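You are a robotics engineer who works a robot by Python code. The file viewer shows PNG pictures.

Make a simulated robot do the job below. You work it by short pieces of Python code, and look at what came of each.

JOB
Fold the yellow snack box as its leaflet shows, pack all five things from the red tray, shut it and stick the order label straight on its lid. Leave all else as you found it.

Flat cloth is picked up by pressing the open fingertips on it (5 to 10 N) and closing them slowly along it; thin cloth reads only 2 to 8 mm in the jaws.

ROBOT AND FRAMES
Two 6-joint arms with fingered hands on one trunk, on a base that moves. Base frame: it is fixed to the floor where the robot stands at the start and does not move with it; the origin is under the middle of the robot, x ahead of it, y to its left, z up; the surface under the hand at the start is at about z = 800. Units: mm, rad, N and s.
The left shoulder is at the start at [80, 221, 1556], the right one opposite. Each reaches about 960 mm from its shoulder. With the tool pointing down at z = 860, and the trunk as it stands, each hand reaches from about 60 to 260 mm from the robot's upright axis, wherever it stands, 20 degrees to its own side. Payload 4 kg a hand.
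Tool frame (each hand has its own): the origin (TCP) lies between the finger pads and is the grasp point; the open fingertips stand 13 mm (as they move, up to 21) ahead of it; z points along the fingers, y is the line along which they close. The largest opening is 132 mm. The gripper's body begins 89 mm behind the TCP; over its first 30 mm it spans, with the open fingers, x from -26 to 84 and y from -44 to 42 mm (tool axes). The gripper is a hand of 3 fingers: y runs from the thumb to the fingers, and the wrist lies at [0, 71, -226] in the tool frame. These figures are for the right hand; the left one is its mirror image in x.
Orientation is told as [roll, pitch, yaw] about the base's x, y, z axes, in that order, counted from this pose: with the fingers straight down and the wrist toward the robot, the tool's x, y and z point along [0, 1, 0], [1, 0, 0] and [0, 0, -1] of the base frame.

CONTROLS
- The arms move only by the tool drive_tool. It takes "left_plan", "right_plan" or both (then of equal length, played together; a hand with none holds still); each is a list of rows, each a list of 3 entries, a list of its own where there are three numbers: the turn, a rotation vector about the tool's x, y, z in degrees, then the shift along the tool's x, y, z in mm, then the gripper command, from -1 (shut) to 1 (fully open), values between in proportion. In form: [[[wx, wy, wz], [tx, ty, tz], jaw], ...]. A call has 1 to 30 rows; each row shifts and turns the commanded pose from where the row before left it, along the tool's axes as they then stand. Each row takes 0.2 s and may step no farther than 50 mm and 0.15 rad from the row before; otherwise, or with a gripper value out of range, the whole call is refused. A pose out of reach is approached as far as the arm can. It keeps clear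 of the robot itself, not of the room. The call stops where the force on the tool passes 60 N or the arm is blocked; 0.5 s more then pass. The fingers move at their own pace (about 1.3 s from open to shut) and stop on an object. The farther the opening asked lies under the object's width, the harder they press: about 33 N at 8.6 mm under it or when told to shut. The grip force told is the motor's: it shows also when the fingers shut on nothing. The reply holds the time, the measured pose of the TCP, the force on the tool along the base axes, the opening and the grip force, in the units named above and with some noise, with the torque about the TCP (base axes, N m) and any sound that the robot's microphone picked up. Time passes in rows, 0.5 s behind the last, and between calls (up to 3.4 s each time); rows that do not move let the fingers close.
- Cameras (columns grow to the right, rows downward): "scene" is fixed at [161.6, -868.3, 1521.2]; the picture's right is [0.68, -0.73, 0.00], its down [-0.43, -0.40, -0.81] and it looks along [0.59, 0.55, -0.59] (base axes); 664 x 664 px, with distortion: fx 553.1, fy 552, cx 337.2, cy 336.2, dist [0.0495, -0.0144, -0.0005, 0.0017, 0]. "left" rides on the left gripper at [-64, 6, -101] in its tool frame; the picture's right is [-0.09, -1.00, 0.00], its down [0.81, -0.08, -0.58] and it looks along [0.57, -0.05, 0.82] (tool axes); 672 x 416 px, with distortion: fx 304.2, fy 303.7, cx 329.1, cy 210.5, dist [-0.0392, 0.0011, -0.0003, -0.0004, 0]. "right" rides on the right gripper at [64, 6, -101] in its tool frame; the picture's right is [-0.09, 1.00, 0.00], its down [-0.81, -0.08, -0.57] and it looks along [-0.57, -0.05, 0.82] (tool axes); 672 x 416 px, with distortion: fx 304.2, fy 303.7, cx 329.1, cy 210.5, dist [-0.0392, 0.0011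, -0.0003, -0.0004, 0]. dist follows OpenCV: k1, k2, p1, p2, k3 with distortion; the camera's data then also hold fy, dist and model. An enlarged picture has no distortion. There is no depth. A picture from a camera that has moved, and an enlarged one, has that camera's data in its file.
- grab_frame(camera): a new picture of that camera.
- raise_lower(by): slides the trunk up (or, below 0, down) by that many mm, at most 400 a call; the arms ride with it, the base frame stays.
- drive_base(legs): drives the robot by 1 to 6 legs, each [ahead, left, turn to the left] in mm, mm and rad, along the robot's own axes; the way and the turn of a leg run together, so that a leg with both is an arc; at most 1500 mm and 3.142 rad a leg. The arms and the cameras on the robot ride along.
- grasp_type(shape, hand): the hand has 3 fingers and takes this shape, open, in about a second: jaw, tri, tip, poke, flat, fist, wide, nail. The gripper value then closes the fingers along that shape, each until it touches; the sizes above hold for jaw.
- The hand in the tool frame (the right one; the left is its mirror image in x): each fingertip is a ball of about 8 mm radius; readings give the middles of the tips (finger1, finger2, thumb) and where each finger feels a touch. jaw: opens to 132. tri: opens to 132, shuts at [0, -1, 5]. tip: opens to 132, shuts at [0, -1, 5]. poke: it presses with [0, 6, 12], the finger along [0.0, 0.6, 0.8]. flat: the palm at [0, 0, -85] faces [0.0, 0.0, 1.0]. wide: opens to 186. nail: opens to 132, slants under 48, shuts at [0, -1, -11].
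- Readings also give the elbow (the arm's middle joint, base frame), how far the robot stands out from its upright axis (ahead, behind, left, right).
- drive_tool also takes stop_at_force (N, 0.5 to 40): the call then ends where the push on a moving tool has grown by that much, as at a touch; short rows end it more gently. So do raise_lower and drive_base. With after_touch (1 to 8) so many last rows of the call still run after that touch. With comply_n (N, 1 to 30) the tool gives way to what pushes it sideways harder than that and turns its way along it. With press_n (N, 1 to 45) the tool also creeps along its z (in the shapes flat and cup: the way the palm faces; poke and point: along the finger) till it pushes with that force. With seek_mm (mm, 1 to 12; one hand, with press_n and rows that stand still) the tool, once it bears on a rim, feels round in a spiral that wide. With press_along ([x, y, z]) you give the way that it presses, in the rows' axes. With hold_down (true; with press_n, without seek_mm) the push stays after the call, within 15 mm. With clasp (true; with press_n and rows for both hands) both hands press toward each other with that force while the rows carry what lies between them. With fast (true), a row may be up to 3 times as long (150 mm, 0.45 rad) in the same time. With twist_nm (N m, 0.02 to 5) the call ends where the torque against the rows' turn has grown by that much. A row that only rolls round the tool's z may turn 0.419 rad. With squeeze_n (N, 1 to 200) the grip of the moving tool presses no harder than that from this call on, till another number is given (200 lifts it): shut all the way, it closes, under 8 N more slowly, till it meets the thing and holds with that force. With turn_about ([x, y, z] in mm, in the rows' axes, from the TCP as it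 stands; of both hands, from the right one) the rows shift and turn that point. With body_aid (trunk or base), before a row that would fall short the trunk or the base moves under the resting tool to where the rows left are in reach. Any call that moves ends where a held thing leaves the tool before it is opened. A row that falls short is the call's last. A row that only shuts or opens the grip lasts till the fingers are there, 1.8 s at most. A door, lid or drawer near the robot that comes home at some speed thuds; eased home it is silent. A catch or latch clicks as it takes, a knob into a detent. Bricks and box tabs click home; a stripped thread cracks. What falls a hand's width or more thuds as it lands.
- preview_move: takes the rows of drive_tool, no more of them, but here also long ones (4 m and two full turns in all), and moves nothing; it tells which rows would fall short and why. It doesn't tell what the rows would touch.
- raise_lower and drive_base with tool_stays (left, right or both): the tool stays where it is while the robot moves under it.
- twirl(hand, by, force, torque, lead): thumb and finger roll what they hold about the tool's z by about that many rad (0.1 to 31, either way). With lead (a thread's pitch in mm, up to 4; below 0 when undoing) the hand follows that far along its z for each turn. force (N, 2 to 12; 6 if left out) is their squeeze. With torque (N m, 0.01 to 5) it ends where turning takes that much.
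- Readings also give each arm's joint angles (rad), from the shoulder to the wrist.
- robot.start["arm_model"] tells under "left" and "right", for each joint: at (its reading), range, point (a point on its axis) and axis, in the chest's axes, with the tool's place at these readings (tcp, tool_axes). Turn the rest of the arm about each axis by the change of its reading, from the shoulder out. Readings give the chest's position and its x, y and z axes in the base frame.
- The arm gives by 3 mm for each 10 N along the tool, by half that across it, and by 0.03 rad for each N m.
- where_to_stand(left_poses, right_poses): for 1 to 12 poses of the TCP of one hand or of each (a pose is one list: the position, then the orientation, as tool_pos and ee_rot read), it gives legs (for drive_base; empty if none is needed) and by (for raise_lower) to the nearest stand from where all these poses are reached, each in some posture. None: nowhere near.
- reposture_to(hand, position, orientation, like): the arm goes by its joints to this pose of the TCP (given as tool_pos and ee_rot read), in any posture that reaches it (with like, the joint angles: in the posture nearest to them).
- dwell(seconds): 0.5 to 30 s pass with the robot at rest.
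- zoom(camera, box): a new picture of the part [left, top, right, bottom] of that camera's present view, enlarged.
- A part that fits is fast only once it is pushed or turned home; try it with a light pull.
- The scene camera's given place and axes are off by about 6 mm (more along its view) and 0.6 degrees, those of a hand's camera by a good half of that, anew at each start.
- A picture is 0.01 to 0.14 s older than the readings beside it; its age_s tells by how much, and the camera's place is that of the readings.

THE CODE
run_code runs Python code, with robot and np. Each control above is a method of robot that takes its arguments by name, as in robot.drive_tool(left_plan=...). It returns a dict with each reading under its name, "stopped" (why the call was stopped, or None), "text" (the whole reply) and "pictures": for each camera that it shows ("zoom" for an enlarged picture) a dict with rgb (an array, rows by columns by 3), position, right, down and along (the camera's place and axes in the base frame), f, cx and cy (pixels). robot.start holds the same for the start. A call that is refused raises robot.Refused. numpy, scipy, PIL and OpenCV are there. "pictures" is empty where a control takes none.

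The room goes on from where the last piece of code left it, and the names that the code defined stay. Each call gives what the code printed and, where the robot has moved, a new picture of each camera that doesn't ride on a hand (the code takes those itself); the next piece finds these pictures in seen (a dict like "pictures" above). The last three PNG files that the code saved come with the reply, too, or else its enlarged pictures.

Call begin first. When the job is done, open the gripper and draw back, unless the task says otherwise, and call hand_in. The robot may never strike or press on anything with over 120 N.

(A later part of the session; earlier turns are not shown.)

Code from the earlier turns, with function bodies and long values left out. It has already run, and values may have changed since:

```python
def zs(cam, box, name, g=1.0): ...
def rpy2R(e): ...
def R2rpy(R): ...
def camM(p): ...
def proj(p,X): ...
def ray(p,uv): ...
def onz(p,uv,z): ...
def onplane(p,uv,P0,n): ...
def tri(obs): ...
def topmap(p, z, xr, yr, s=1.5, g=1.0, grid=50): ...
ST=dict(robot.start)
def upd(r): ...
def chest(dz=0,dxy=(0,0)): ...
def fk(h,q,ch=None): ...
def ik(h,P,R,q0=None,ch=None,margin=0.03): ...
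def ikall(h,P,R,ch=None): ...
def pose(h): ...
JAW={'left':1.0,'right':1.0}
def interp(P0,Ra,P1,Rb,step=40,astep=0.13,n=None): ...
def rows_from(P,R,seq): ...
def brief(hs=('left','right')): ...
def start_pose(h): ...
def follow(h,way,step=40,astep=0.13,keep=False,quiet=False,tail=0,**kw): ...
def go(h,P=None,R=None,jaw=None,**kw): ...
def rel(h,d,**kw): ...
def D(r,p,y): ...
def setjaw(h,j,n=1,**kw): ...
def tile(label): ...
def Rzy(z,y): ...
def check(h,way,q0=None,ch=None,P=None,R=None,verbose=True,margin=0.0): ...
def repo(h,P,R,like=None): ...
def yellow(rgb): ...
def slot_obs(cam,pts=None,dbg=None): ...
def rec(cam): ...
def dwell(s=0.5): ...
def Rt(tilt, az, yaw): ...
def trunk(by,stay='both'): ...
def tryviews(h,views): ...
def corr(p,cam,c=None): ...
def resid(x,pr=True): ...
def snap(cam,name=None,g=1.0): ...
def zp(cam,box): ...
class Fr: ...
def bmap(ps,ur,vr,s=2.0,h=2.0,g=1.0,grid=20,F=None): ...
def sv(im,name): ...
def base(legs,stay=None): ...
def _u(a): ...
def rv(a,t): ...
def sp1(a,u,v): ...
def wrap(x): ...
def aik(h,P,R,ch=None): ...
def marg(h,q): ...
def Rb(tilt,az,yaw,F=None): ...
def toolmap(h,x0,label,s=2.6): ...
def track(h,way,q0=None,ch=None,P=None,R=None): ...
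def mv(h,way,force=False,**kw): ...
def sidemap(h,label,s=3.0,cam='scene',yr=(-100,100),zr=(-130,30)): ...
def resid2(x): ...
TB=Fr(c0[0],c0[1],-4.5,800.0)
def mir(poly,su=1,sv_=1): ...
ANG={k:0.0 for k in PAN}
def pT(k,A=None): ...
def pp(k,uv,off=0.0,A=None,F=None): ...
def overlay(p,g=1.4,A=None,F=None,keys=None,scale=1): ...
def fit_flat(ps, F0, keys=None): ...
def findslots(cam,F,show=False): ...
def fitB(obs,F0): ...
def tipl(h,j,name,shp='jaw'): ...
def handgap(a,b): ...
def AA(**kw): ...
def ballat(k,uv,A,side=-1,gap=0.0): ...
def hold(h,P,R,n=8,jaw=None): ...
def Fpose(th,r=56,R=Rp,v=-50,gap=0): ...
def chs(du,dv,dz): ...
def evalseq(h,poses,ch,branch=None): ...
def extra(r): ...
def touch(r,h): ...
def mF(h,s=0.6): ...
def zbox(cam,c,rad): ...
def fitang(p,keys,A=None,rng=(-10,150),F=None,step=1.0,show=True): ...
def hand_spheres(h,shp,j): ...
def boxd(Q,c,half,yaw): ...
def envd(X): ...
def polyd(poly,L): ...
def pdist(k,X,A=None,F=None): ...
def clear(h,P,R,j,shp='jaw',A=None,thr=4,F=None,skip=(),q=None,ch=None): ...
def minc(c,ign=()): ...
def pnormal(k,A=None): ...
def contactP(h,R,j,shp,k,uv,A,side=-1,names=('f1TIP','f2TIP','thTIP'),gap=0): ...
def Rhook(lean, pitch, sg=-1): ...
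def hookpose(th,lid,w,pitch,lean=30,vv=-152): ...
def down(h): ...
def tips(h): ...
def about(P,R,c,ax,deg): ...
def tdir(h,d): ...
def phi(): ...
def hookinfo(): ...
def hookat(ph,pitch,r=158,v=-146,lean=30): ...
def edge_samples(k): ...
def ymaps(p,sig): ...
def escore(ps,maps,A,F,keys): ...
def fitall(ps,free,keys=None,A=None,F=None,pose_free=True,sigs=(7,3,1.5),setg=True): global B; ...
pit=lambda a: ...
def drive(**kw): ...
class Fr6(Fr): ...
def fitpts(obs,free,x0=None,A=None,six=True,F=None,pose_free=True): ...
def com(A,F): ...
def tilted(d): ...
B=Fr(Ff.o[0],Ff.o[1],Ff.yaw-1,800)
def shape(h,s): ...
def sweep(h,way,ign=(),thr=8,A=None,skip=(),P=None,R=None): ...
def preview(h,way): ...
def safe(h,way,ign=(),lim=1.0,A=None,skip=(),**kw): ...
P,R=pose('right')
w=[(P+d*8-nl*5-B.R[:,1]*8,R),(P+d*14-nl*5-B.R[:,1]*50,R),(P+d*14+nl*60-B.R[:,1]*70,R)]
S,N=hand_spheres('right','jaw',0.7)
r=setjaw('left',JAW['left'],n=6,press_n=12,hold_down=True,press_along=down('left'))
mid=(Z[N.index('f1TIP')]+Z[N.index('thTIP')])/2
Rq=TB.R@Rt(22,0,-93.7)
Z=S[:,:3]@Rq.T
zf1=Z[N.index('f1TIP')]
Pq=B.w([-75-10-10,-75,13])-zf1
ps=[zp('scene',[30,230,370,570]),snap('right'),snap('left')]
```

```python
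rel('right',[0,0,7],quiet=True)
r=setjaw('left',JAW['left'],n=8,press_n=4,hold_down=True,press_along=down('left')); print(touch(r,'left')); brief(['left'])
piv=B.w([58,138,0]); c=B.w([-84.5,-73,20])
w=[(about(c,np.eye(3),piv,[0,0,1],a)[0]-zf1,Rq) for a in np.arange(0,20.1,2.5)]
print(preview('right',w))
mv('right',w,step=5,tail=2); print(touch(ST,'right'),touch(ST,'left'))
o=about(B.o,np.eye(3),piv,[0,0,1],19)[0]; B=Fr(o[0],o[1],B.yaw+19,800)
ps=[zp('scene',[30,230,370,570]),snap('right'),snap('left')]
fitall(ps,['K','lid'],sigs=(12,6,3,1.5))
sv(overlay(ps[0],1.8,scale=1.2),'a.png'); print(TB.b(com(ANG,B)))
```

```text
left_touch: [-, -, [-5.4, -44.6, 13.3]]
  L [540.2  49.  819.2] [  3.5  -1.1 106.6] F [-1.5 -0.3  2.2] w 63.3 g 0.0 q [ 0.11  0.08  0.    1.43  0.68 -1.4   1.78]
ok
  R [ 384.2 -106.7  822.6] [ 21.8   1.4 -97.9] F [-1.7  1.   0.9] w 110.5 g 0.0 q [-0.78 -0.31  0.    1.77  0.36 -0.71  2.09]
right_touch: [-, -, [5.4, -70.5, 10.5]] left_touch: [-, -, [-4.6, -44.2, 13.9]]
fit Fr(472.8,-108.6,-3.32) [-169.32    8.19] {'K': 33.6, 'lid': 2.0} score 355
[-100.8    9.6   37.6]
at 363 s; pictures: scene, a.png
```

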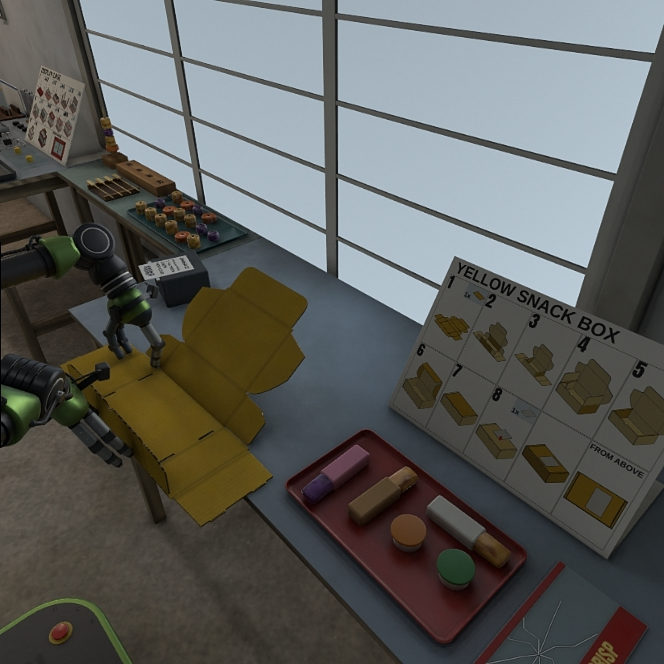

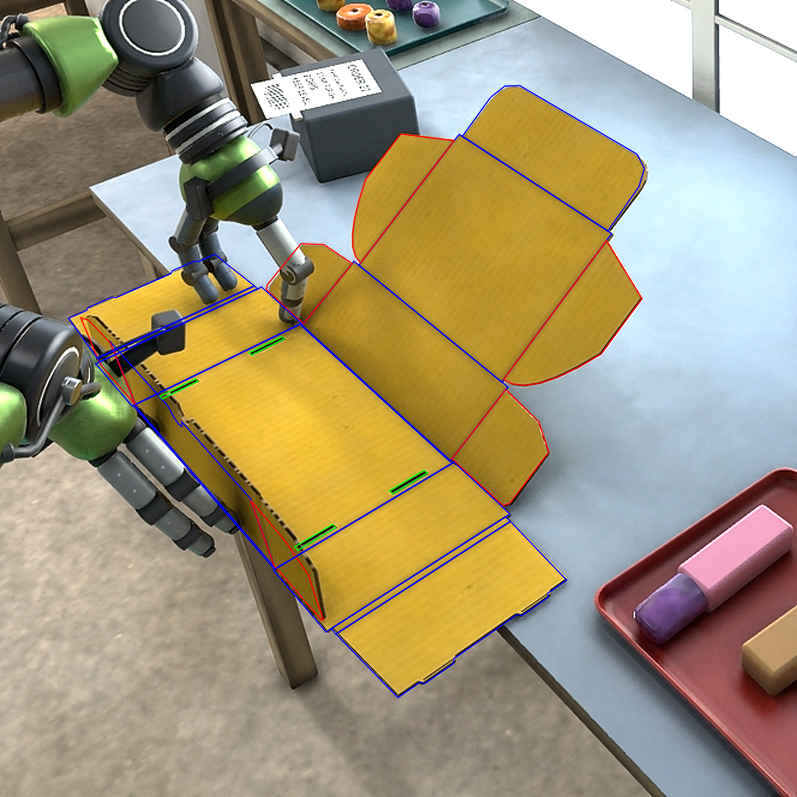

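```python
rel('left',TB.R@np.array([-3,0,12]),step=3,quiet=True)
rel('left',TB.R@np.array([30,20,100]),step=20,quiet=True)
rel('right',TB.R@np.array([106,6,0]),step=7)
rel('right',TB.R@np.array([-20,0,0]),step=10,quiet=True)
o=TB.w([-64,14,0]); B=Fr(o[0],o[1],-4.5,800)
ps=[zp('scene',[60,220,400,560]),snap('right'),snap('left')]
fitall(ps,['K','lid','F'],sigs=(12,6,3,1.5),A=AA(K=38,lid=0))
sv(overlay(ps[0],1.8,scale=1.2),'a.png'); print(TB.b(com(ANG,B)))
```

```text
R [ 491.8 -109.4  821.9] [ 21.7   1.4 -98. ] F [ 0.3 -0.9 -0.3] w 112.0 g 0.1 q [-0.58 -0.08  0.    1.57  0.52 -0.82  1.84]
fit Fr(580.7,-110.5,-3.24) [-61.61  14.75] {'K': 33.3, 'lid': 3.4, 'F': 67.1} score 423
[ 5.   16.22 37.49]
at 370 s; pictures: scene, a.png
```

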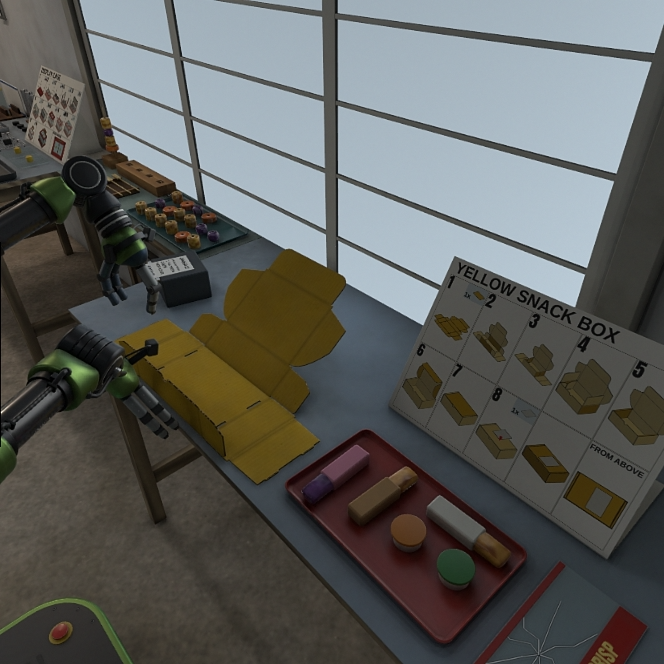

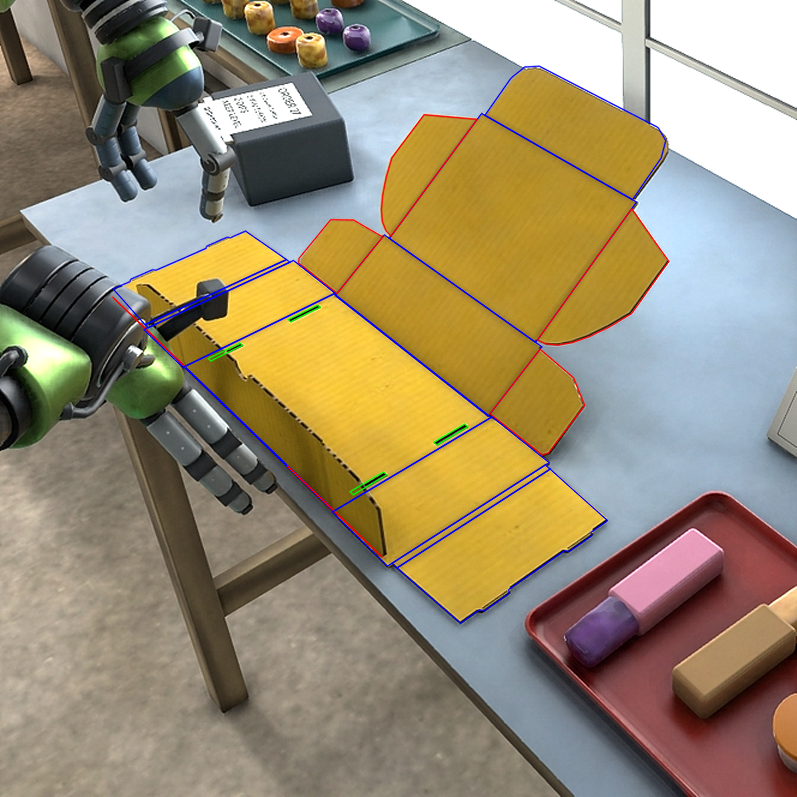

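```python
ANG['F']=fitang(ps[0],['F','eFL','eFR'],rng=(78,110))
def hold(h,P,R,n=8,jaw=None):
    mv(h,[(np.array(P)+[0,0,12],R,jaw)],quiet=True)
    r=rel(h,[0,0,-24],step=3,stop_at_force=2,quiet=True)
    if not r['stopped']: raise RuntimeError('no touch')
    r=setjaw(h,JAW[h],n=7,press_n=n,hold_down=True,press_along=down(h)); print('hold',h,ST[h+'_force'],tips(h).round(0).tolist(),touch(r,h))
    if ST[h+'_force'][2]<0.6*n: raise RuntimeError('not holding')
Rl=B.R@rv([1,0,0],np.radians(1.5))@Rt(14,0,90); Pl=B.w([-24,20,18])
print([minc(clear('left',Pl,Rl,0.7,A=AA(K=K,lid=12),thr=40,skip=('base','table'))) for K in(90,100,105)])
pit=lambda a:np.interp(a,[0,35,75,142],[2,37,70,114])
print([handgap((Pl,Rl,.7),(*hookat(a,pit(a)),0,'nail')) for a in(75,90,106)])
safe('left',[(B.w([-15,60,130]),Rl,0.7),(Pl+[0,0,100]+B.R[:,0]*10,None),(Pl+[0,0,14],None)],quiet=True)
hold('left',Pl,Rl,n=24)
safe('right',[(B.w([-110,-60,130]),Rb(30,0,-90)),(B.w([60,-230,160]),Rhook(20,35))],quiet=True)
shape('right','nail'); setjaw('right',-0.3)
P,R=hookat(30,pit(30),v=-195); P2,R2=hookat(30,pit(30))
safe('right',[(P,R)],quiet=True); dwell()
ps=[zp('scene',[60,220,400,560]),snap('right'),snap('left')]
fitall(ps,['K','lid','wR'],sigs=(4,2,1.5)); sv(overlay(ps[1],1.2,scale=1.3),'a.png')
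print(sweep('right',[hookat(30,pit(30))])); print(preview('right',[hookat(a,pit(a)) for a in range(30,143,8)]))
```

```text
angle F 93.0 score 206 vs median 113
[(9.8, 'F:f2p'), (-4.1, 'lid:cam'), (-18.9, 'lid:cam')]
[(np.float64(80.4), 'cam', 'thm'), (np.float64(60.9), 'body', 'thm'), (np.float64(44.8), 'body', 'thm')]
Traceback (most recent call last):
  File "code62", line 13, in <module>
    safe('left',[(B.w([-15,60,130]),Rl,0.7),(Pl+[0,0,100]+B.R[:,0]*10,None),(Pl+[0,0,14],None)],quiet=True)
    ~~~~^^^^^^^^^^^^^^^^^^^^^^^^^^^^^^^^^^^^^^^^^^^^^^^^^^^^^^^^^^^^^^^^^^^^^^^^^^^^^^^^^^^^^^^^^^^^^^^^^^^
  File "code56", line 28, in safe
    if (w and min(w.values())<lim) or hg[0]<8 or pv!='ok': raise RuntimeError('not safe: %s %s %s'%(w,hg,pv))
                                                           ^^^^^^^^^^^^^^^^^^^^^^^^^^^^^^^^^^^^^^^^^^^^^^^^^^
RuntimeError: not safe: {} (np.float64(-14.7), 'body', 'cam') ok
at 370 s; pictures: scene
```

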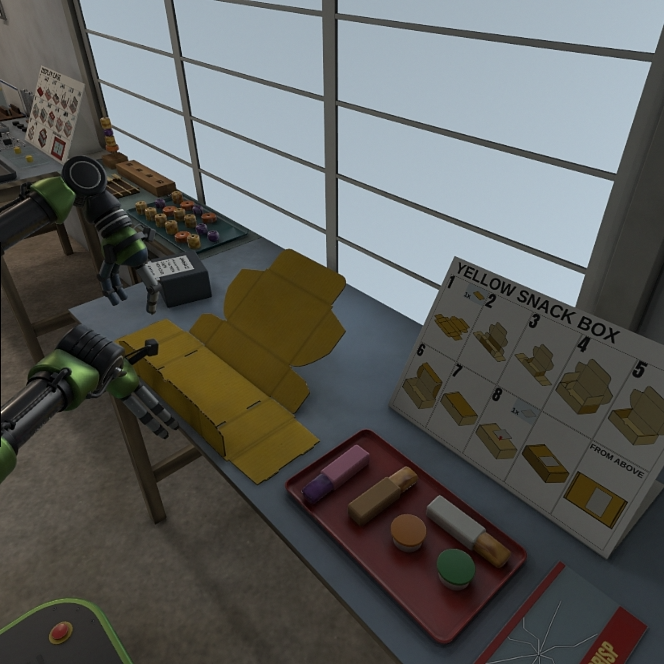

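```python
safe('right',[(B.w([-110,-20,130]),Rb(25,0,-90)),(B.w([60,-230,160]),Rhook(20,35))],quiet=True)
shape('right','nail'); setjaw('right',-0.3)
safe('left',[(B.w([-15,60,130]),Rl,0.7),(Pl+[0,0,100]+B.R[:,0]*10,None),(Pl+[0,0,14],None)],quiet=True)
hold('left',Pl,Rl,n=24)
P,R=hookat(30,pit(30),v=-195)
safe('right',[(P+[0,0,40]-B.R[:,1]*10,R),(P,R)],quiet=True); dwell()
ps=[zp('scene',[60,220,400,560]),snap('right'),snap('left')]
fitall(ps,['K','lid','wR'],sigs=(4,2,1.5)); sv(overlay(ps[1],1.2,scale=1.3),'a.png')
print(sweep('right',[hookat(30,pit(30))])); print(preview('right',[hookat(a,pit(a)) for a in range(30,143,8)]))
```

```text
STOP stopped in row 6 (left hand): the force on the tool changed by as much as was asked; the commanded pose now lies on the row's line, as far along as the tool got
hold left [-5.7, 3.8, 24.4] [[-12.0, 85.0, 16.0], [-35.0, 87.0, 11.0], [-24.0, -45.0, 12.0]] left_touch: [-, [15.3, 71.2, 12.3], [4.8, -72.1, 11.8]]
Traceback (most recent call last):
  File "code63", line 7, in <module>
    safe('right',[(P+[0,0,40]-B.R[:,1]*10,R),(P,R)],quiet=True); dwell()
    ~~~~^^^^^^^^^^^^^^^^^^^^^^^^^^^^^^^^^^^^^^^^^^^^^^^^^^^^^^^
  File "code56", line 28, in safe
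    if (w and min(w.values())<lim) or hg[0]<8 or pv!='ok': raise RuntimeError('not safe: %s %s %s'%(w,hg,pv))
                                                           ^^^^^^^^^^^^^^^^^^^^^^^^^^^^^^^^^^^^^^^^^^^^^^^^^^
RuntimeError: not safe: {} (np.float64(176.7), 'body', 'thm') right hand would fall short: row 3, 4 (row 3: the arm is stretched; short by 14.0 mm and 0.017 rad; the last pose is in reach with the trunk moved by -200.0 mm; with body_aid the robot looks for a place from which the rows are in reach)
right fingertips at the last pose, as now bent (base frame): [[792.0, -317.0, 884.0], [772.0, -316.0, 872.0], [768.0, -262.0, 906.0]]
at 383 s; pictures: scene
```

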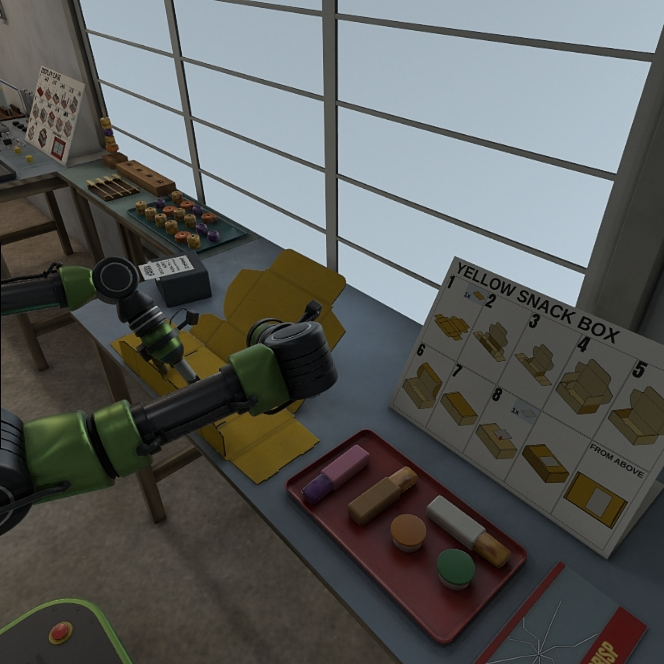

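```python
def repress(h,n):
    r=setjaw(h,JAW[h],n=6,press_n=n,hold_down=True,press_along=down(h)); print('hold',h,ST[h+'_force'],touch(r,h))
    if ST[h+'_force'][2]<0.6*n: raise RuntimeError('not holding')
repress('left',8); trunk(-110); repress('left',24)
safe('right',[(P+[0,0,40]-B.R[:,1]*10,R),(P,R)],quiet=True); dwell()
ps=[zp('scene',[60,220,400,560]),snap('right'),snap('left')]
fitall(ps,['K','lid','wR'],sigs=(4,2,1.5)); sv(overlay(ps[1],1.2,scale=1.3),'a.png')
print(sweep('right',[hookat(30,pit(30))])); print(preview('right',[hookat(a,pit(a)) for a in range(30,143,8)]))
```

```text
hold left [-0.8, 1.9, 8.6] left_touch: [-, [15.8, 68.5, 13.9], [4.7, -73.1, 11.6]]
chest [32.6, -110.4, 1368.8]
hold left [-3.7, 1.9, 26.4] left_touch: [-, [15.8, 69.1, 12.5], [4.8, -70.1, 12.1]]
fit Fr(580.7,-111.1,-3.10) [-61.51  14.2 ] {'K': 33.5, 'lid': 2.7, 'wR': 0.7} score 345
({'wR:f2TIP': 4.1, 'wR:f1d': 6.1, 'wR:f1TIP': 5.8, 'wR:f2d': 4.3, 'wR:f1m': 3.1, 'wR:f2m': 1.9}, (np.float64(156.5), 'cam', 'thm'))
ok
at 391 s; pictures: scene, a.png
```

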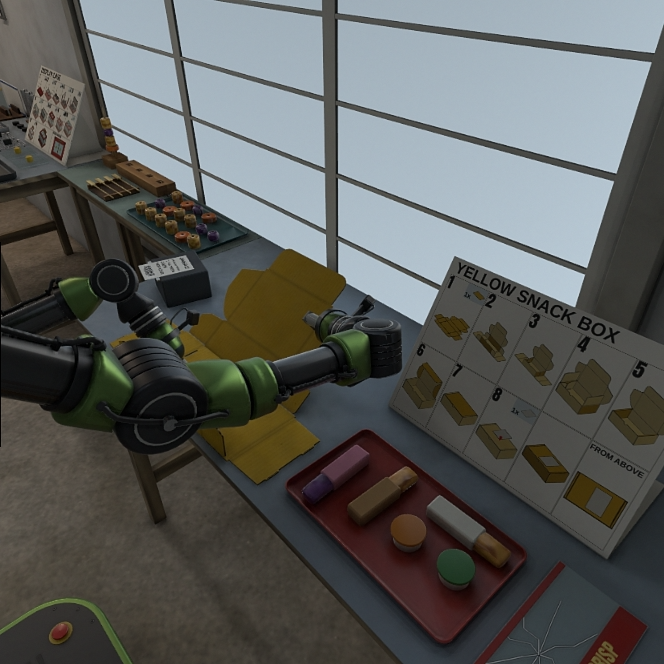

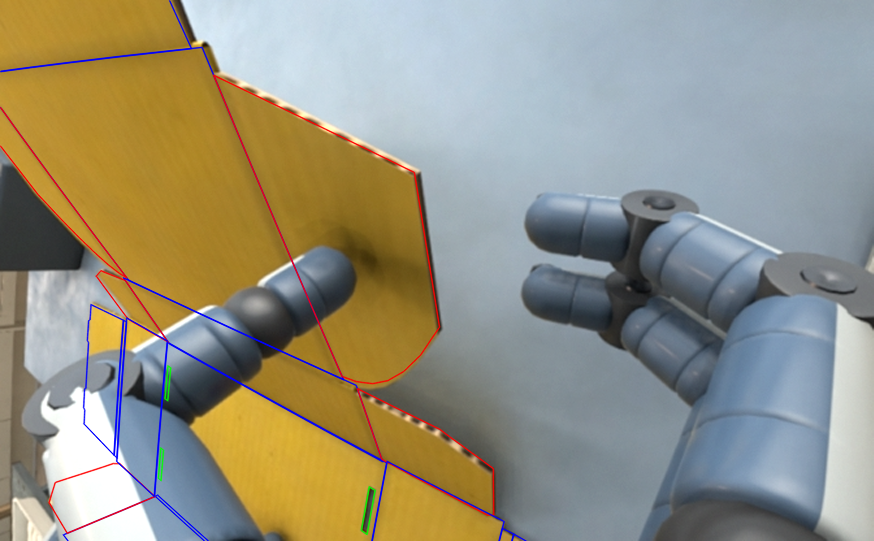

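```python
mv('right',[hookat(30,pit(30))],step=8,keep=True,quiet=True)
mv('right',[hookat(a,pit(a)) for a in np.arange(32.5,70.1,2.5)],keep=True,quiet=True); print(hookinfo(),mF('right'),ST['left_force'])
assert ST['left_force'][2]>15
mv('right',[hookat(a,pit(a)) for a in np.arange(72.5,100.1,2.5)],keep=True,quiet=True); print(hookinfo(),mF('right'),ST['left_force'])
ps=[zp('scene',[60,170,400,510]),snap('right')]
fitall(ps,['K','lid','wR'],A=AA(K=93,lid=12,wR=12)); sv(overlay(ps[0],1.8),'a.png'); sv(overlay(ps[1],1.2),'b.png')
mv('right',[hookat(a,pit(a)) for a in np.arange(97,60,-3)],keep=True,quiet=True); print(hookinfo(),mF('right'))
ps=[zp('scene',[60,170,400,510]),snap('right')]
fitall(ps,['K','lid','wR'],A=AA(K=64,lid=2,wR=3)); sv(overlay(ps[0],1.8),'c.png')
```

```text
[  70.   157.4 -146.2] (array([ 1.14, -0.67, -0.45]), 'right_touch: [-, [-12.2, 26.4, -16.1], -]') [-2.9, -0.1, 22.3]
[ 100.   158.3 -143.5] (array([ 1.92, -0.63,  0.07]), 'right_touch: [-, [-13.4, 27.1, -15.8], -]') [-2.1, -1.2, 24.1]
fit Fr(578.2,-111.9,-3.64) [-64.    13.25] {'K': 95.5, 'lid': 9.9, 'wR': 9.5} score 315
[  61.1  156.  -145.4] (array([ 0.13,  0.06, -0.33]), '')
fit Fr(580.7,-110.9,-3.12) [-61.59  14.44] {'K': 64.5, 'lid': 1.6, 'wR': 1.2} score 355
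at 406 s; pictures: scene, a.png, b.png, c.png
```

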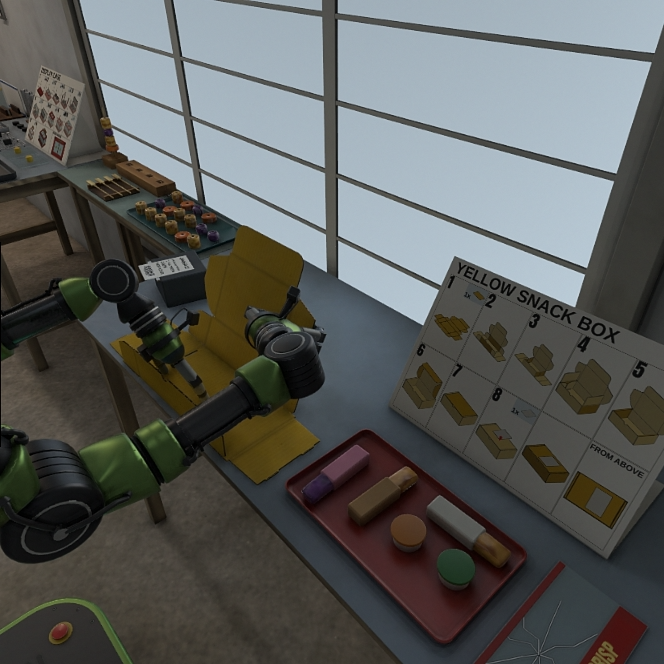

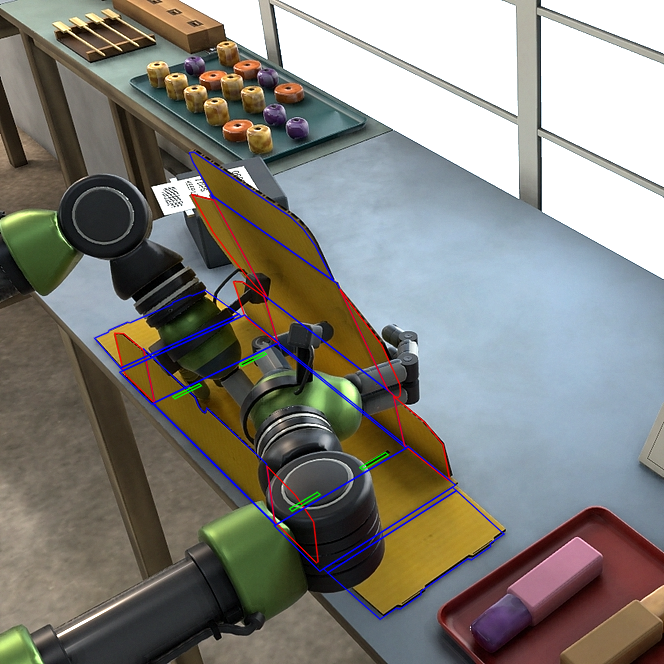

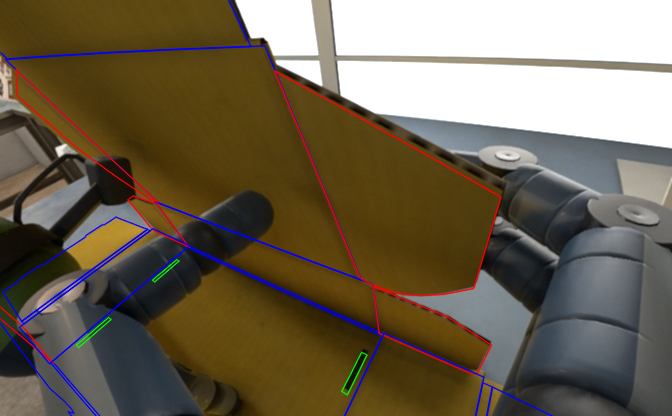

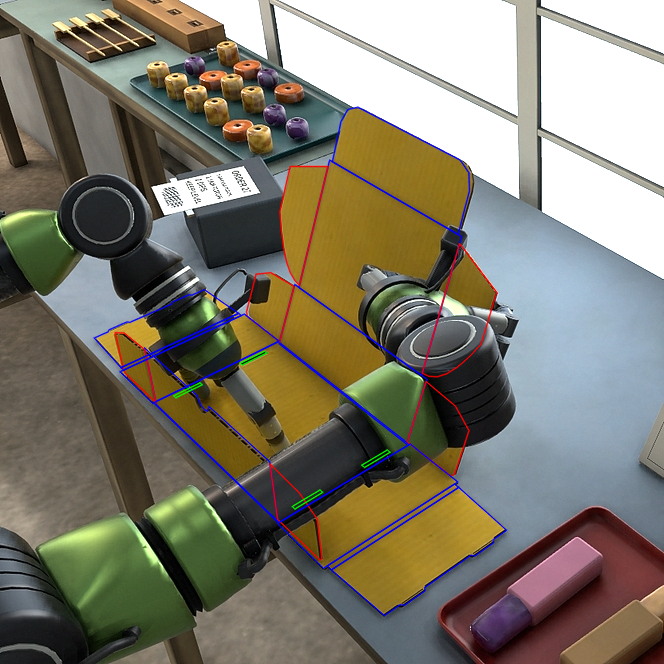

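```python
Pl=B.w([2,232,18]); Rl=Rb(4,-90,168); jl=0.5
print([minc(clear('left',Pl,Rl,jl,A=AA(K=K,lid=10),thr=40,skip=('base','table','SL','TL','IL'))) for K in(60,90,100,110,120,125,133)])
rel('left',B.R@np.array([3,0,15]),quiet=True)
safe('left',[(B.w([-10,50,70]),Rb(5,0,90)),(B.w([-5,170,85]),Rb(3,0,100),0.3),(Pl+[0,0,70],Rb(3,-45,130),jl),(Pl+[0,0,60],Rl,jl),(Pl+[0,0,14],Rl,jl)],step=25)
hold('left',Pl,Rl,n=30)
ps=[zp('scene',[60,170,400,510]),snap('right'),snap('left')]
fitall(ps,['K','lid','wR'],sigs=(3,1.5)); sv(overlay(ps[0],1.8),'a.png'); sv(overlay(ps[2],1.2),'b.png')
print(preview('right',[hookat(a,pit(a)) for a in range(62,143,8)]))
```

```text
[(33.4, 'eKL:thTIP'), (30.6, 'eKL:thm'), (28.9, 'eKL:thm'), (14.1, 'wL:clamp'), (15.2, 'wL:clamp'), (23.9, 'wL:clamp'), (28.3, 'eKL:thTIP')]
  L [594.7 120.  832.1] [  4.1   1.  164.8] F [-1.1 -0.3 -0.3] w 101.4 g 0.0 q [ 0.21  0.06  0.    1.8   0.33 -1.22  2.76]
  STOP stopped in row 6 (left hand): the force on the tool changed by as much as was asked; the commanded pose now lies on the row's line, as far along as the tool got
hold left [0.3, -4.3, 32.3] [[-51.0, 256.0, 11.0], [-54.0, 232.0, 13.0], [61.0, 221.0, 12.0]] left_touch: [[-16.4, 64.5, 13.4], -, [-4.8, -65.1, 13.1]]
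fit Fr(578.6,-109.9,-4.08) [-63.72  15.21] {'K': 63.8, 'lid': -0.0, 'wR': 3.9} score 433
ok
at 416 s; pictures: scene, a.png, b.png
```

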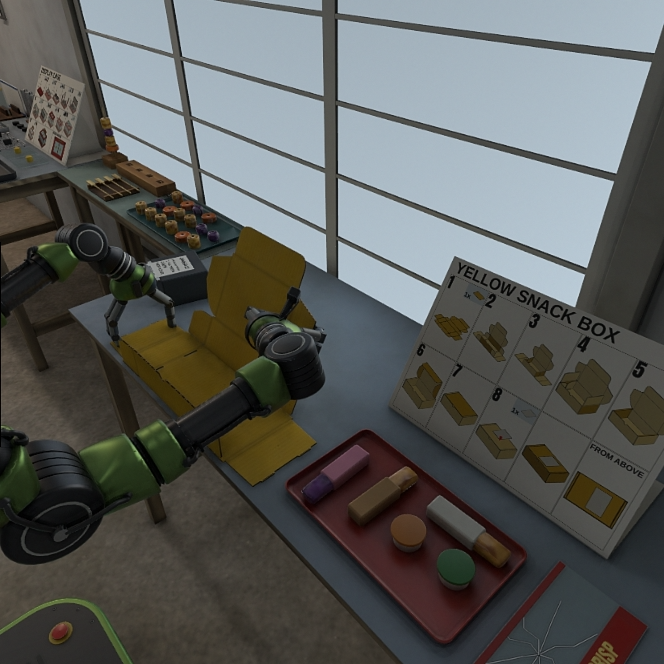

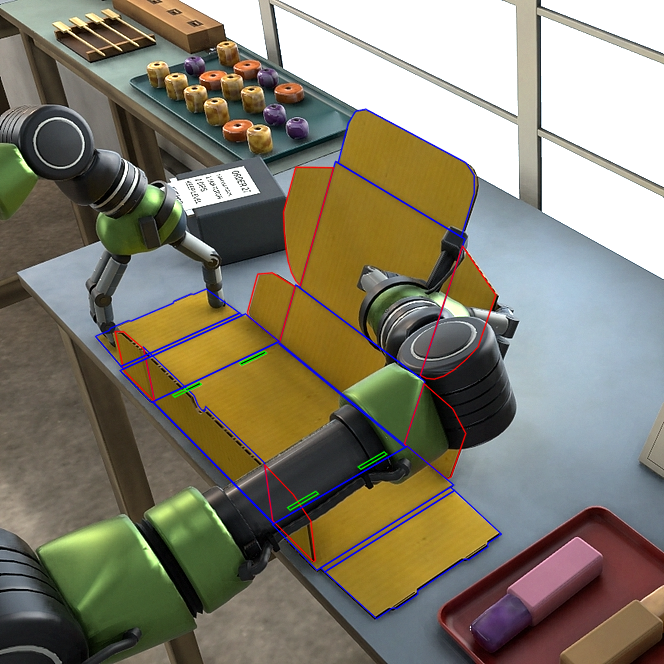

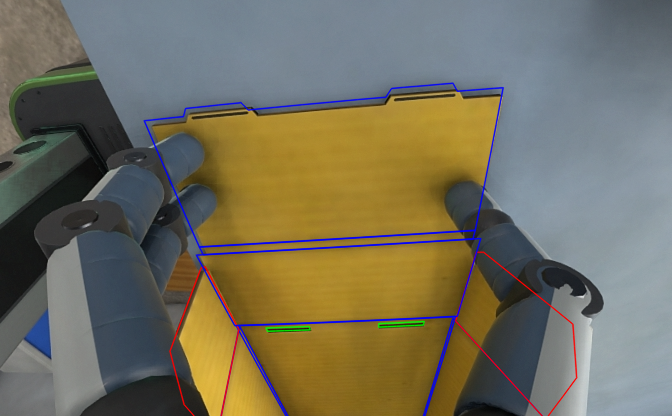

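```python
rr_=lambda a:np.interp(a,[60,140],[162,152])
mv('right',[hookat(a,pit(a),r=rr_(a)) for a in np.arange(62.5,110.1,2.5)],keep=True,quiet=True); print(hookinfo(),mF('right'),ST['left_force'])
ps=[zp('scene',[60,170,400,510]),snap('right'),snap('left')]
fitall(ps,['K','lid','wR'],A=AA(K=104,lid=11,wR=10)); sv(overlay(ps[0],1.8),'a.png'); sv(overlay(ps[1],1.2),'b.png')
```

```text
[ 110.1  154.2 -145.3] (array([0.94, 0.05, 0.52]), 'right_touch: [-, [-14.6, 26.6, -16.0], -]') [-3.4, -1.1, 31.7]
fit Fr(577.8,-111.5,-4.20) [-64.41  13.59] {'K': 106.0, 'lid': 10.5, 'wR': 11.8} score 333
at 422 s; pictures: scene, a.png, b.png
```

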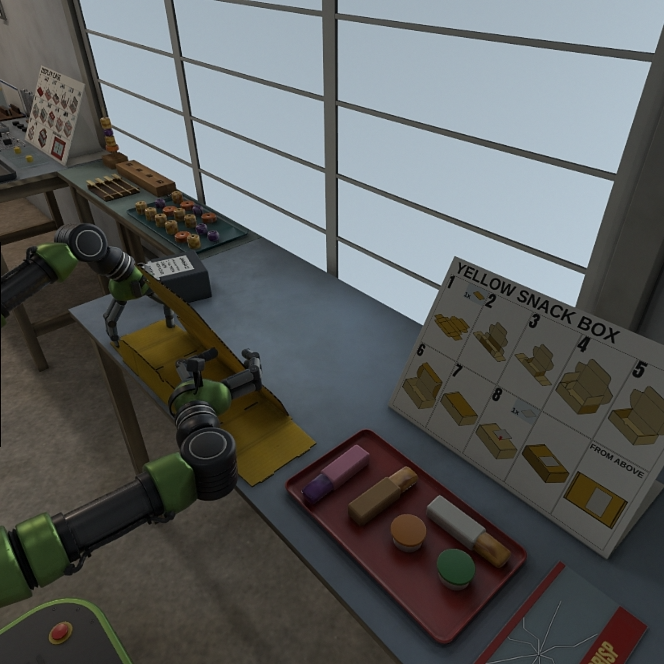

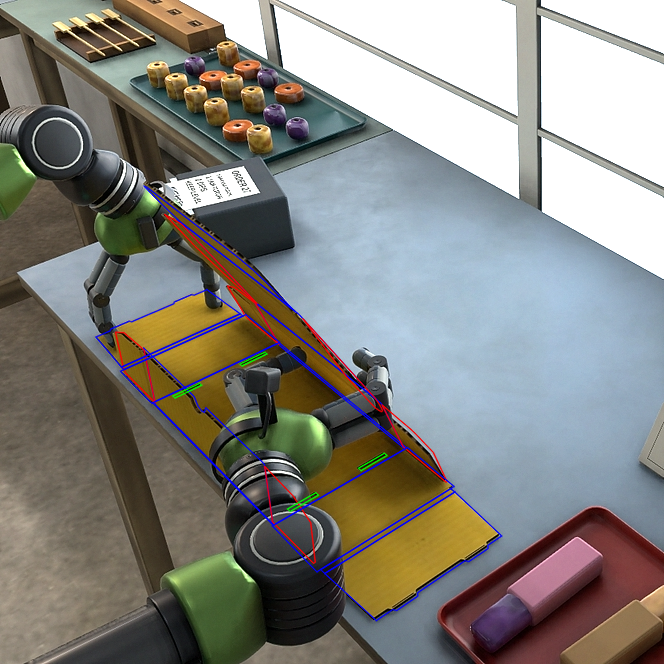

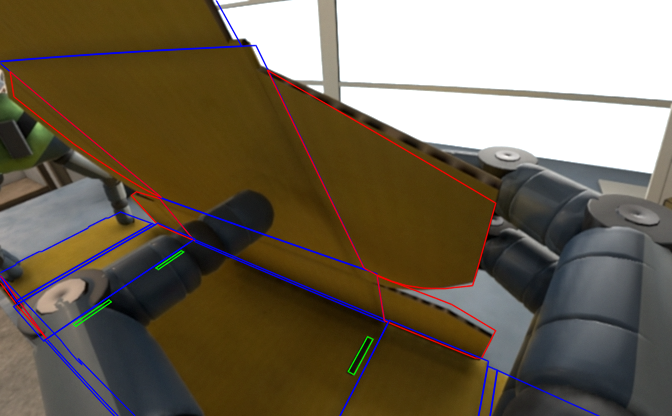

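```python
w=[hookat(a,pit(a),r=rr_(a)) for a in np.arange(112.5,133,2.5)]
print(sweep('right',w,ign=('wR','lid'),A=AA(K=128,lid=11,wR=11)))
mv('right',w,keep=True,quiet=True); print(hookinfo(),mF('right'),ST['left_force'])
pz=zp('scene',[60,170,400,510]); sv(overlay(pz,1.8,A=AA(K=128,lid=11,wR=11)),'a.png')
mv('right',[hookat(a,pit(a),r=rr_(a)) for a in np.arange(129,83,-3)],keep=True,quiet=True); print(hookinfo(),mF('right'))
ps=[zp('scene',[60,170,400,510]),snap('right'),snap('left')]
fitall(ps,['K','lid','wR','tuck'],A=AA(K=90,lid=2,wR=3)); sv(overlay(ps[0],1.8),'b.png'); sv(overlay(ps[2],1.2),'c.png')
```

```text
({'tuck:thp': 4.4, 'tuck:thm': 6.3}, (np.float64(258.5), 'clamp', 'thm'))
[ 133.1  151.8 -146.1] (array([ 0.6 , -0.01,  1.03]), 'right_touch: [-, [-15.5, 28.3, -14.7], -]') [-5.1, 0.0, 31.8]
[  84.1  158.4 -143.8] (array([-0.08, -0.09,  0.15]), '')
fit Fr(577.4,-110.5,-4.32) [-64.85  14.5 ] {'K': 90.0, 'lid': 2.0, 'wR': 3.5, 'tuck': -1.7} score 432
at 430 s; pictures: scene, a.png, b.png, c.png
```

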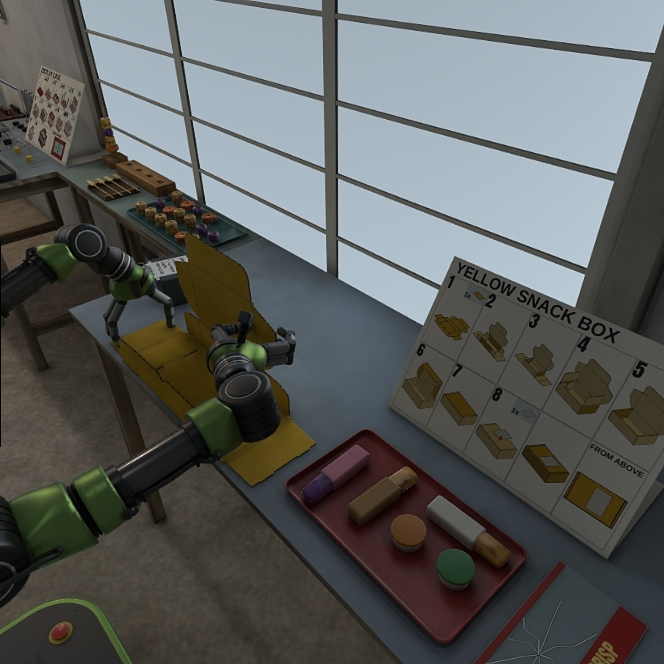

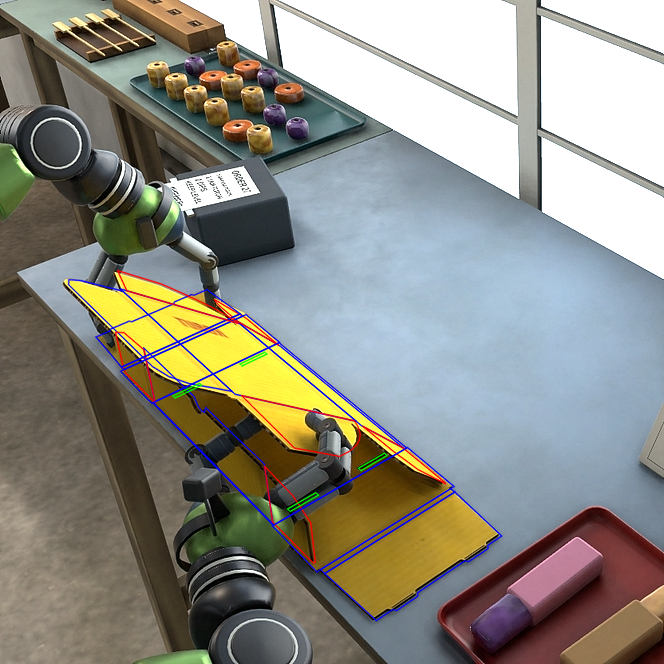

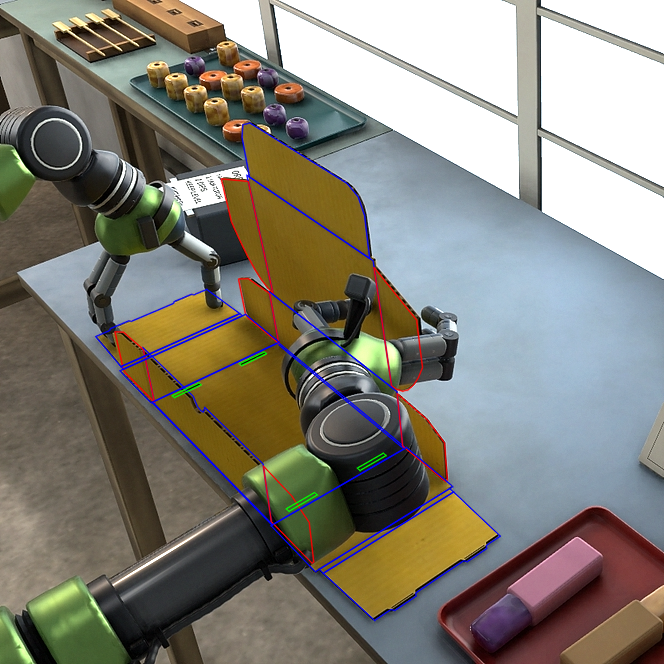

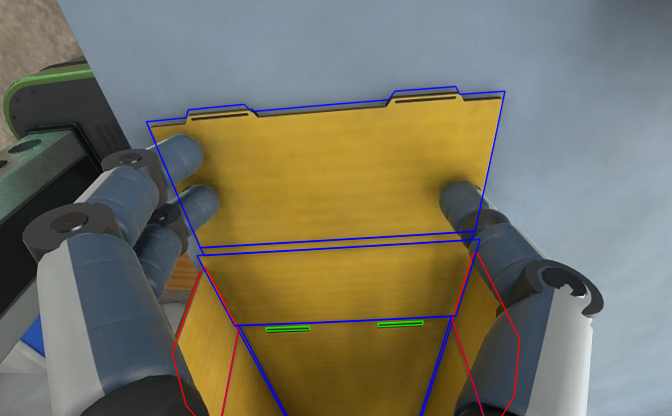

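```python
safe('right',[hookat(84,pit(84),v=-200),hookat(90,60,v=-270)],lim=0,step=15,quiet=True)
shape('right','jaw'); shape('right','flat'); dwell(0.5); print(ST['right_fingertips'])
def earpose(h,k,a,R,r=54,hgt=24,gap=0):
    su=1 if k[1]=='K' else -1; sg=1 if k[2]=='L' else -1; A=AA(**{k:a})
    P,nm=contactP(h,R,1,'flat',k,(su*(75+hgt),sg*(113.5+r)),A,names=('f1TIP','f2TIP'),gap=gap); return P,R
for k in('eFR','eKR'):
  res=[]
  for tilt in(25,40,52):
    for az in(60,75,90,105):
      for yaw in(-130,-110,-90,-70):
        R=Rb(tilt,az,yaw); worst=(99,''); ok=True; mm=9
        for a in(0,30,60,90,125):
            P,_=earpose('right',k,a,R); qs=[q for q in aik('right',P,R) if q[5]<0]
            if not qs or marg('right',qs[0])<0.1: ok=False;break
            mm=min(mm,marg('right',qs[0]))
            c=minc(clear('right',P,R,1,'flat',AA(**{k:a}),thr=30,q=qs[0]),ign=('TIP','f1d','f2d')); worst=min(worst,(c[0],c[1]+str(a)))
        if ok: res.append((worst,tilt,az,yaw,round(float(mm),2)))
  res.sort(reverse=True); print(k); [print('  ',r_) for r_ in res[:6]]
```

```text
[[11.8, 25.1, 16.4], [-11.5, 24.9, 16.1], [1.1, 23.7, 1.6]]
eFR
   ((8.4, 'eFR:f2m125'), 52, 60, -110, 0.52)
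   ((7.7, 'eFR:f2m125'), 52, 60, -130, 0.77)
   ((7.4, 'eFR:f1m0'), 52, 75, -130, 0.65)
   ((6.8, 'eFR:f2m125'), 40, 60, -110, 0.6)
   ((6.8, 'eFR:f1m0'), 52, 75, -110, 0.42)
   ((6.1, 'eFR:f2m125'), 40, 60, -130, 0.66)
eKR
   ((0.6, 'eKR:f2m0'), 52, 90, -110, 0.29)
   ((-2.2, 'eKR:f2m0'), 52, 75, -70, 0.12)
   ((-2.6, 'eKR:f2m0'), 52, 75, -90, 0.3)
   ((-3.0, 'eKR:f2m0'), 52, 75, -110, 0.51)
   ((-3.5, 'eKR:f2m0'), 52, 75, -130, 0.74)
   ((-4.0, 'eKR:f2m0'), 40, 75, -70, 0.16)
at 434 s; pictures: scene
```

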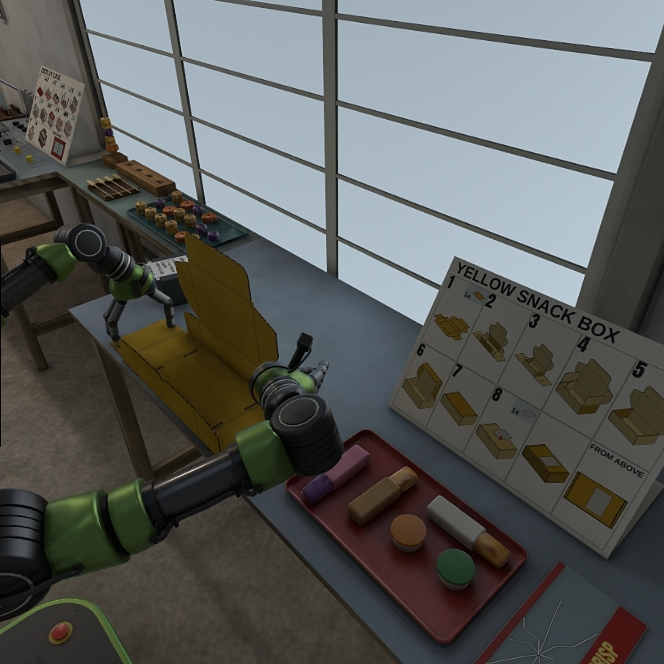

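```python
def earpath(h,k,R,a0,a1,hgt=24):
    return [earpose(h,k,a,R,r=np.interp(a,[0,80,100],[54,54,38]),hgt=hgt) for a in np.linspace(a0,a1,int(abs(a1-a0)/5)+2)]
def stillholding(h,n=10):
    if ST[h+'_force'][2]<n: raise RuntimeError('hold lost %s'%ST[h+'_force'])
def views(box=(60,170,400,510)): return [zp('scene',box),snap('right'),snap('left')]
Re=Rb(50,70,-115); k='eFR'
P0,_=earpose('right',k,0,Re,gap=14); w=earpath('right',k,Re,0,123)
safe('right',[(B.w([-60,-280,150]),Re),(P0+[0,0,90]-B.R[:,1]*20,None),(P0,None)],quiet=True)
print(preview('right',w)); dwell(); stillholding('left')
mv('right',w,step=8,keep=True,quiet=True); print(mF('right'))
p1=snap('right'); sv(overlay(p1,1.2,A=AA(eFR=123)),'a.png')
safe('right',[(w[-1][0]+B.R@np.array([5,-50,0]),None),(w[-1][0]+B.R@np.array([15,-90,40]),None)],ign=('eFR',),step=10,quiet=True); dwell()
ps=views(); ANG[k]=fitang(ps[1],[k],rng=(40,120)); fitall(ps,['eFR','F','K'],sigs=(3,1.5))
sv(overlay(ps[1],1.2,scale=1.3),'b.png'); sv(overlay(ps[2],1.2),'c.png')
```

```text
ok
(array([ 0.58, -0.81, -0.32]), '')
  angle eFR 89.0 score 40 vs median 25
fit Fr(578.0,-111.9,-4.32) [-64.19  13.23] {'eFR': 87.0, 'F': 89.0, 'K': 90.0} score 428
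at 450 s; pictures: scene, a.png, b.png, c.png
```

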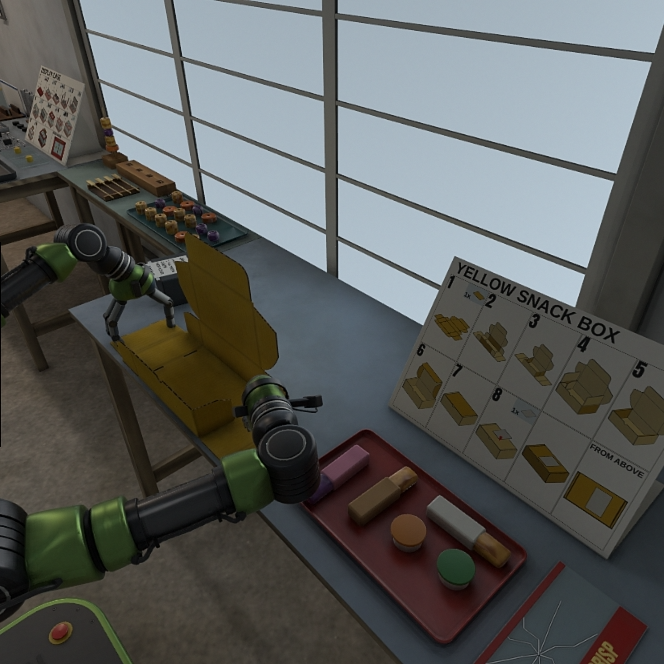

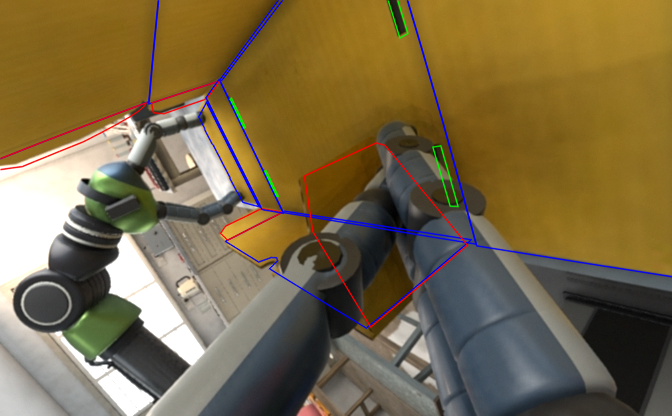

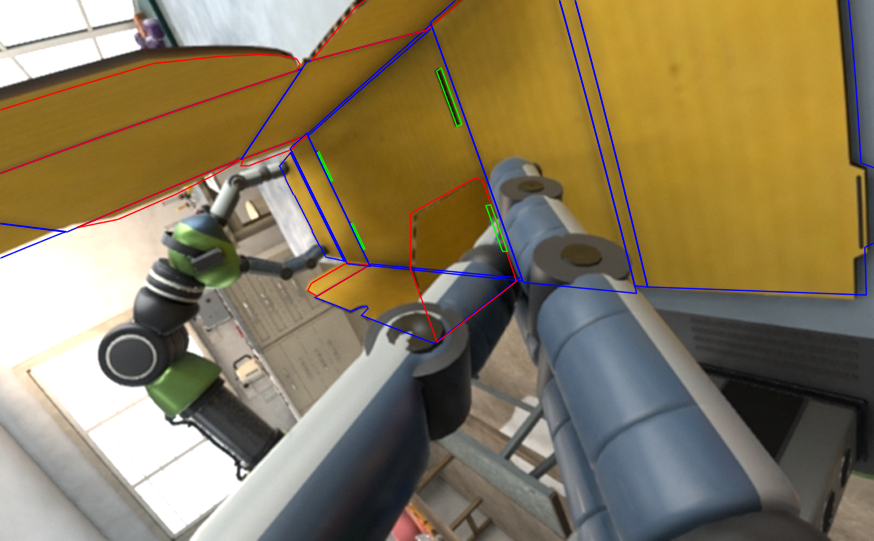

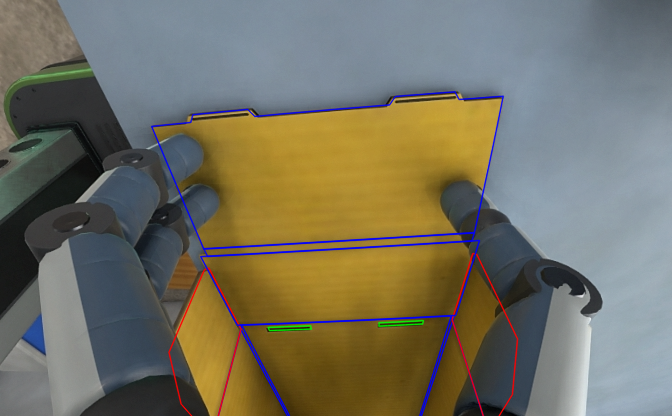

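```python
Re=Rb(54,92,-108); k='eKR'
P0,_=earpose('right',k,0,Re,gap=10); w=earpath('right',k,Re,0,121)
for a,ww in zip(np.linspace(0,121,len(w))[::4],w[::4]): print(int(a),clear('right',*ww,1,'flat',AA(eKR=a),thr=6))
safe('right',[(P0+B.R@np.array([-60,-70,25]),Re),(P0+B.R@np.array([0,-50,15]),None),(P0,None)],quiet=True)
print(preview('right',w)); dwell(); stillholding('left')
mv('right',w,step=8,keep=True,quiet=True); print(mF('right'))
p1=snap('right'); sv(overlay(p1,1.2,A=AA(eKR=121)),'a.png')
safe('right',[(w[-1][0]+B.R@np.array([0,-50,0]),None),(w[-1][0]+B.R@np.array([-25,-100,40]),None)],ign=('eKR',),step=10,quiet=True); dwell()
ps=views(); ANG[k]=fitang(ps[1],[k],rng=(60,110)); fitall(ps,['eKR','eFR','F','K','lid','wR'],sigs=(3,1.5))
sv(overlay(ps[1],1.2,scale=1.3),'b.png'); sv(overlay(ps[0],1.8),'c.png')
```

```text
0 {'eKR:f2m': 1.5, 'eKR:f2d': -0.0, 'eKR:f2TIP': 0.0}
19 {'eKR:f2d': 1.0, 'eKR:f2TIP': 0.0}
38 {'eKR:f2d': 1.9, 'eKR:f2TIP': -0.0}
58 {'eKR:f2d': 2.6, 'eKR:f2TIP': -0.0}
77 {'eKR:f2d': 2.9, 'eKR:f2TIP': -0.0}
96 {'eKR:f1d': 4.3, 'eKR:f1TIP': 1.3, 'eKR:f2d': 3.0, 'eKR:f2TIP': -0.0, 'wR:thp': -2.5, 'wR:body': 4.9}
116 {'eKR:f1d': 2.7, 'eKR:f1TIP': 0.0, 'wR:body': 0.4}
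Traceback (most recent call last):
  File "code71", line 5, in <module>
    safe('right',[(P0+B.R@np.array([-60,-70,25]),Re),(P0+B.R@np.array([0,-50,15]),None),(P0,None)],quiet=True)
    ~~~~^^^^^^^^^^^^^^^^^^^^^^^^^^^^^^^^^^^^^^^^^^^^^^^^^^^^^^^^^^^^^^^^^^^^^^^^^^^^^^^^^^^^^^^^^^^^^^^^^^^^^^
  File "code56", line 28, in safe
    if (w and min(w.values())<lim) or hg[0]<8 or pv!='ok': raise RuntimeError('not safe: %s %s %s'%(w,hg,pv))
                                                           ^^^^^^^^^^^^^^^^^^^^^^^^^^^^^^^^^^^^^^^^^^^^^^^^^^
RuntimeError: not safe: {} (np.float64(369.1), 'clamp', 'f2TIP') right hand would fall short: row 4, 5 (row 4: the arm is stretched; short by 7.0 mm and 0.0 rad; the last pose is in reach with the trunk moved by -100.0 mm; with body_aid the robot looks for a place from which the rows are in reach)
right fingertips at the last pose, as now bent (base frame): [[681.0, -291.0, 820.0], [659.0, -285.0, 828.0], [670.0, -300.0, 834.0]]
at 450 s; pictures: scene
```

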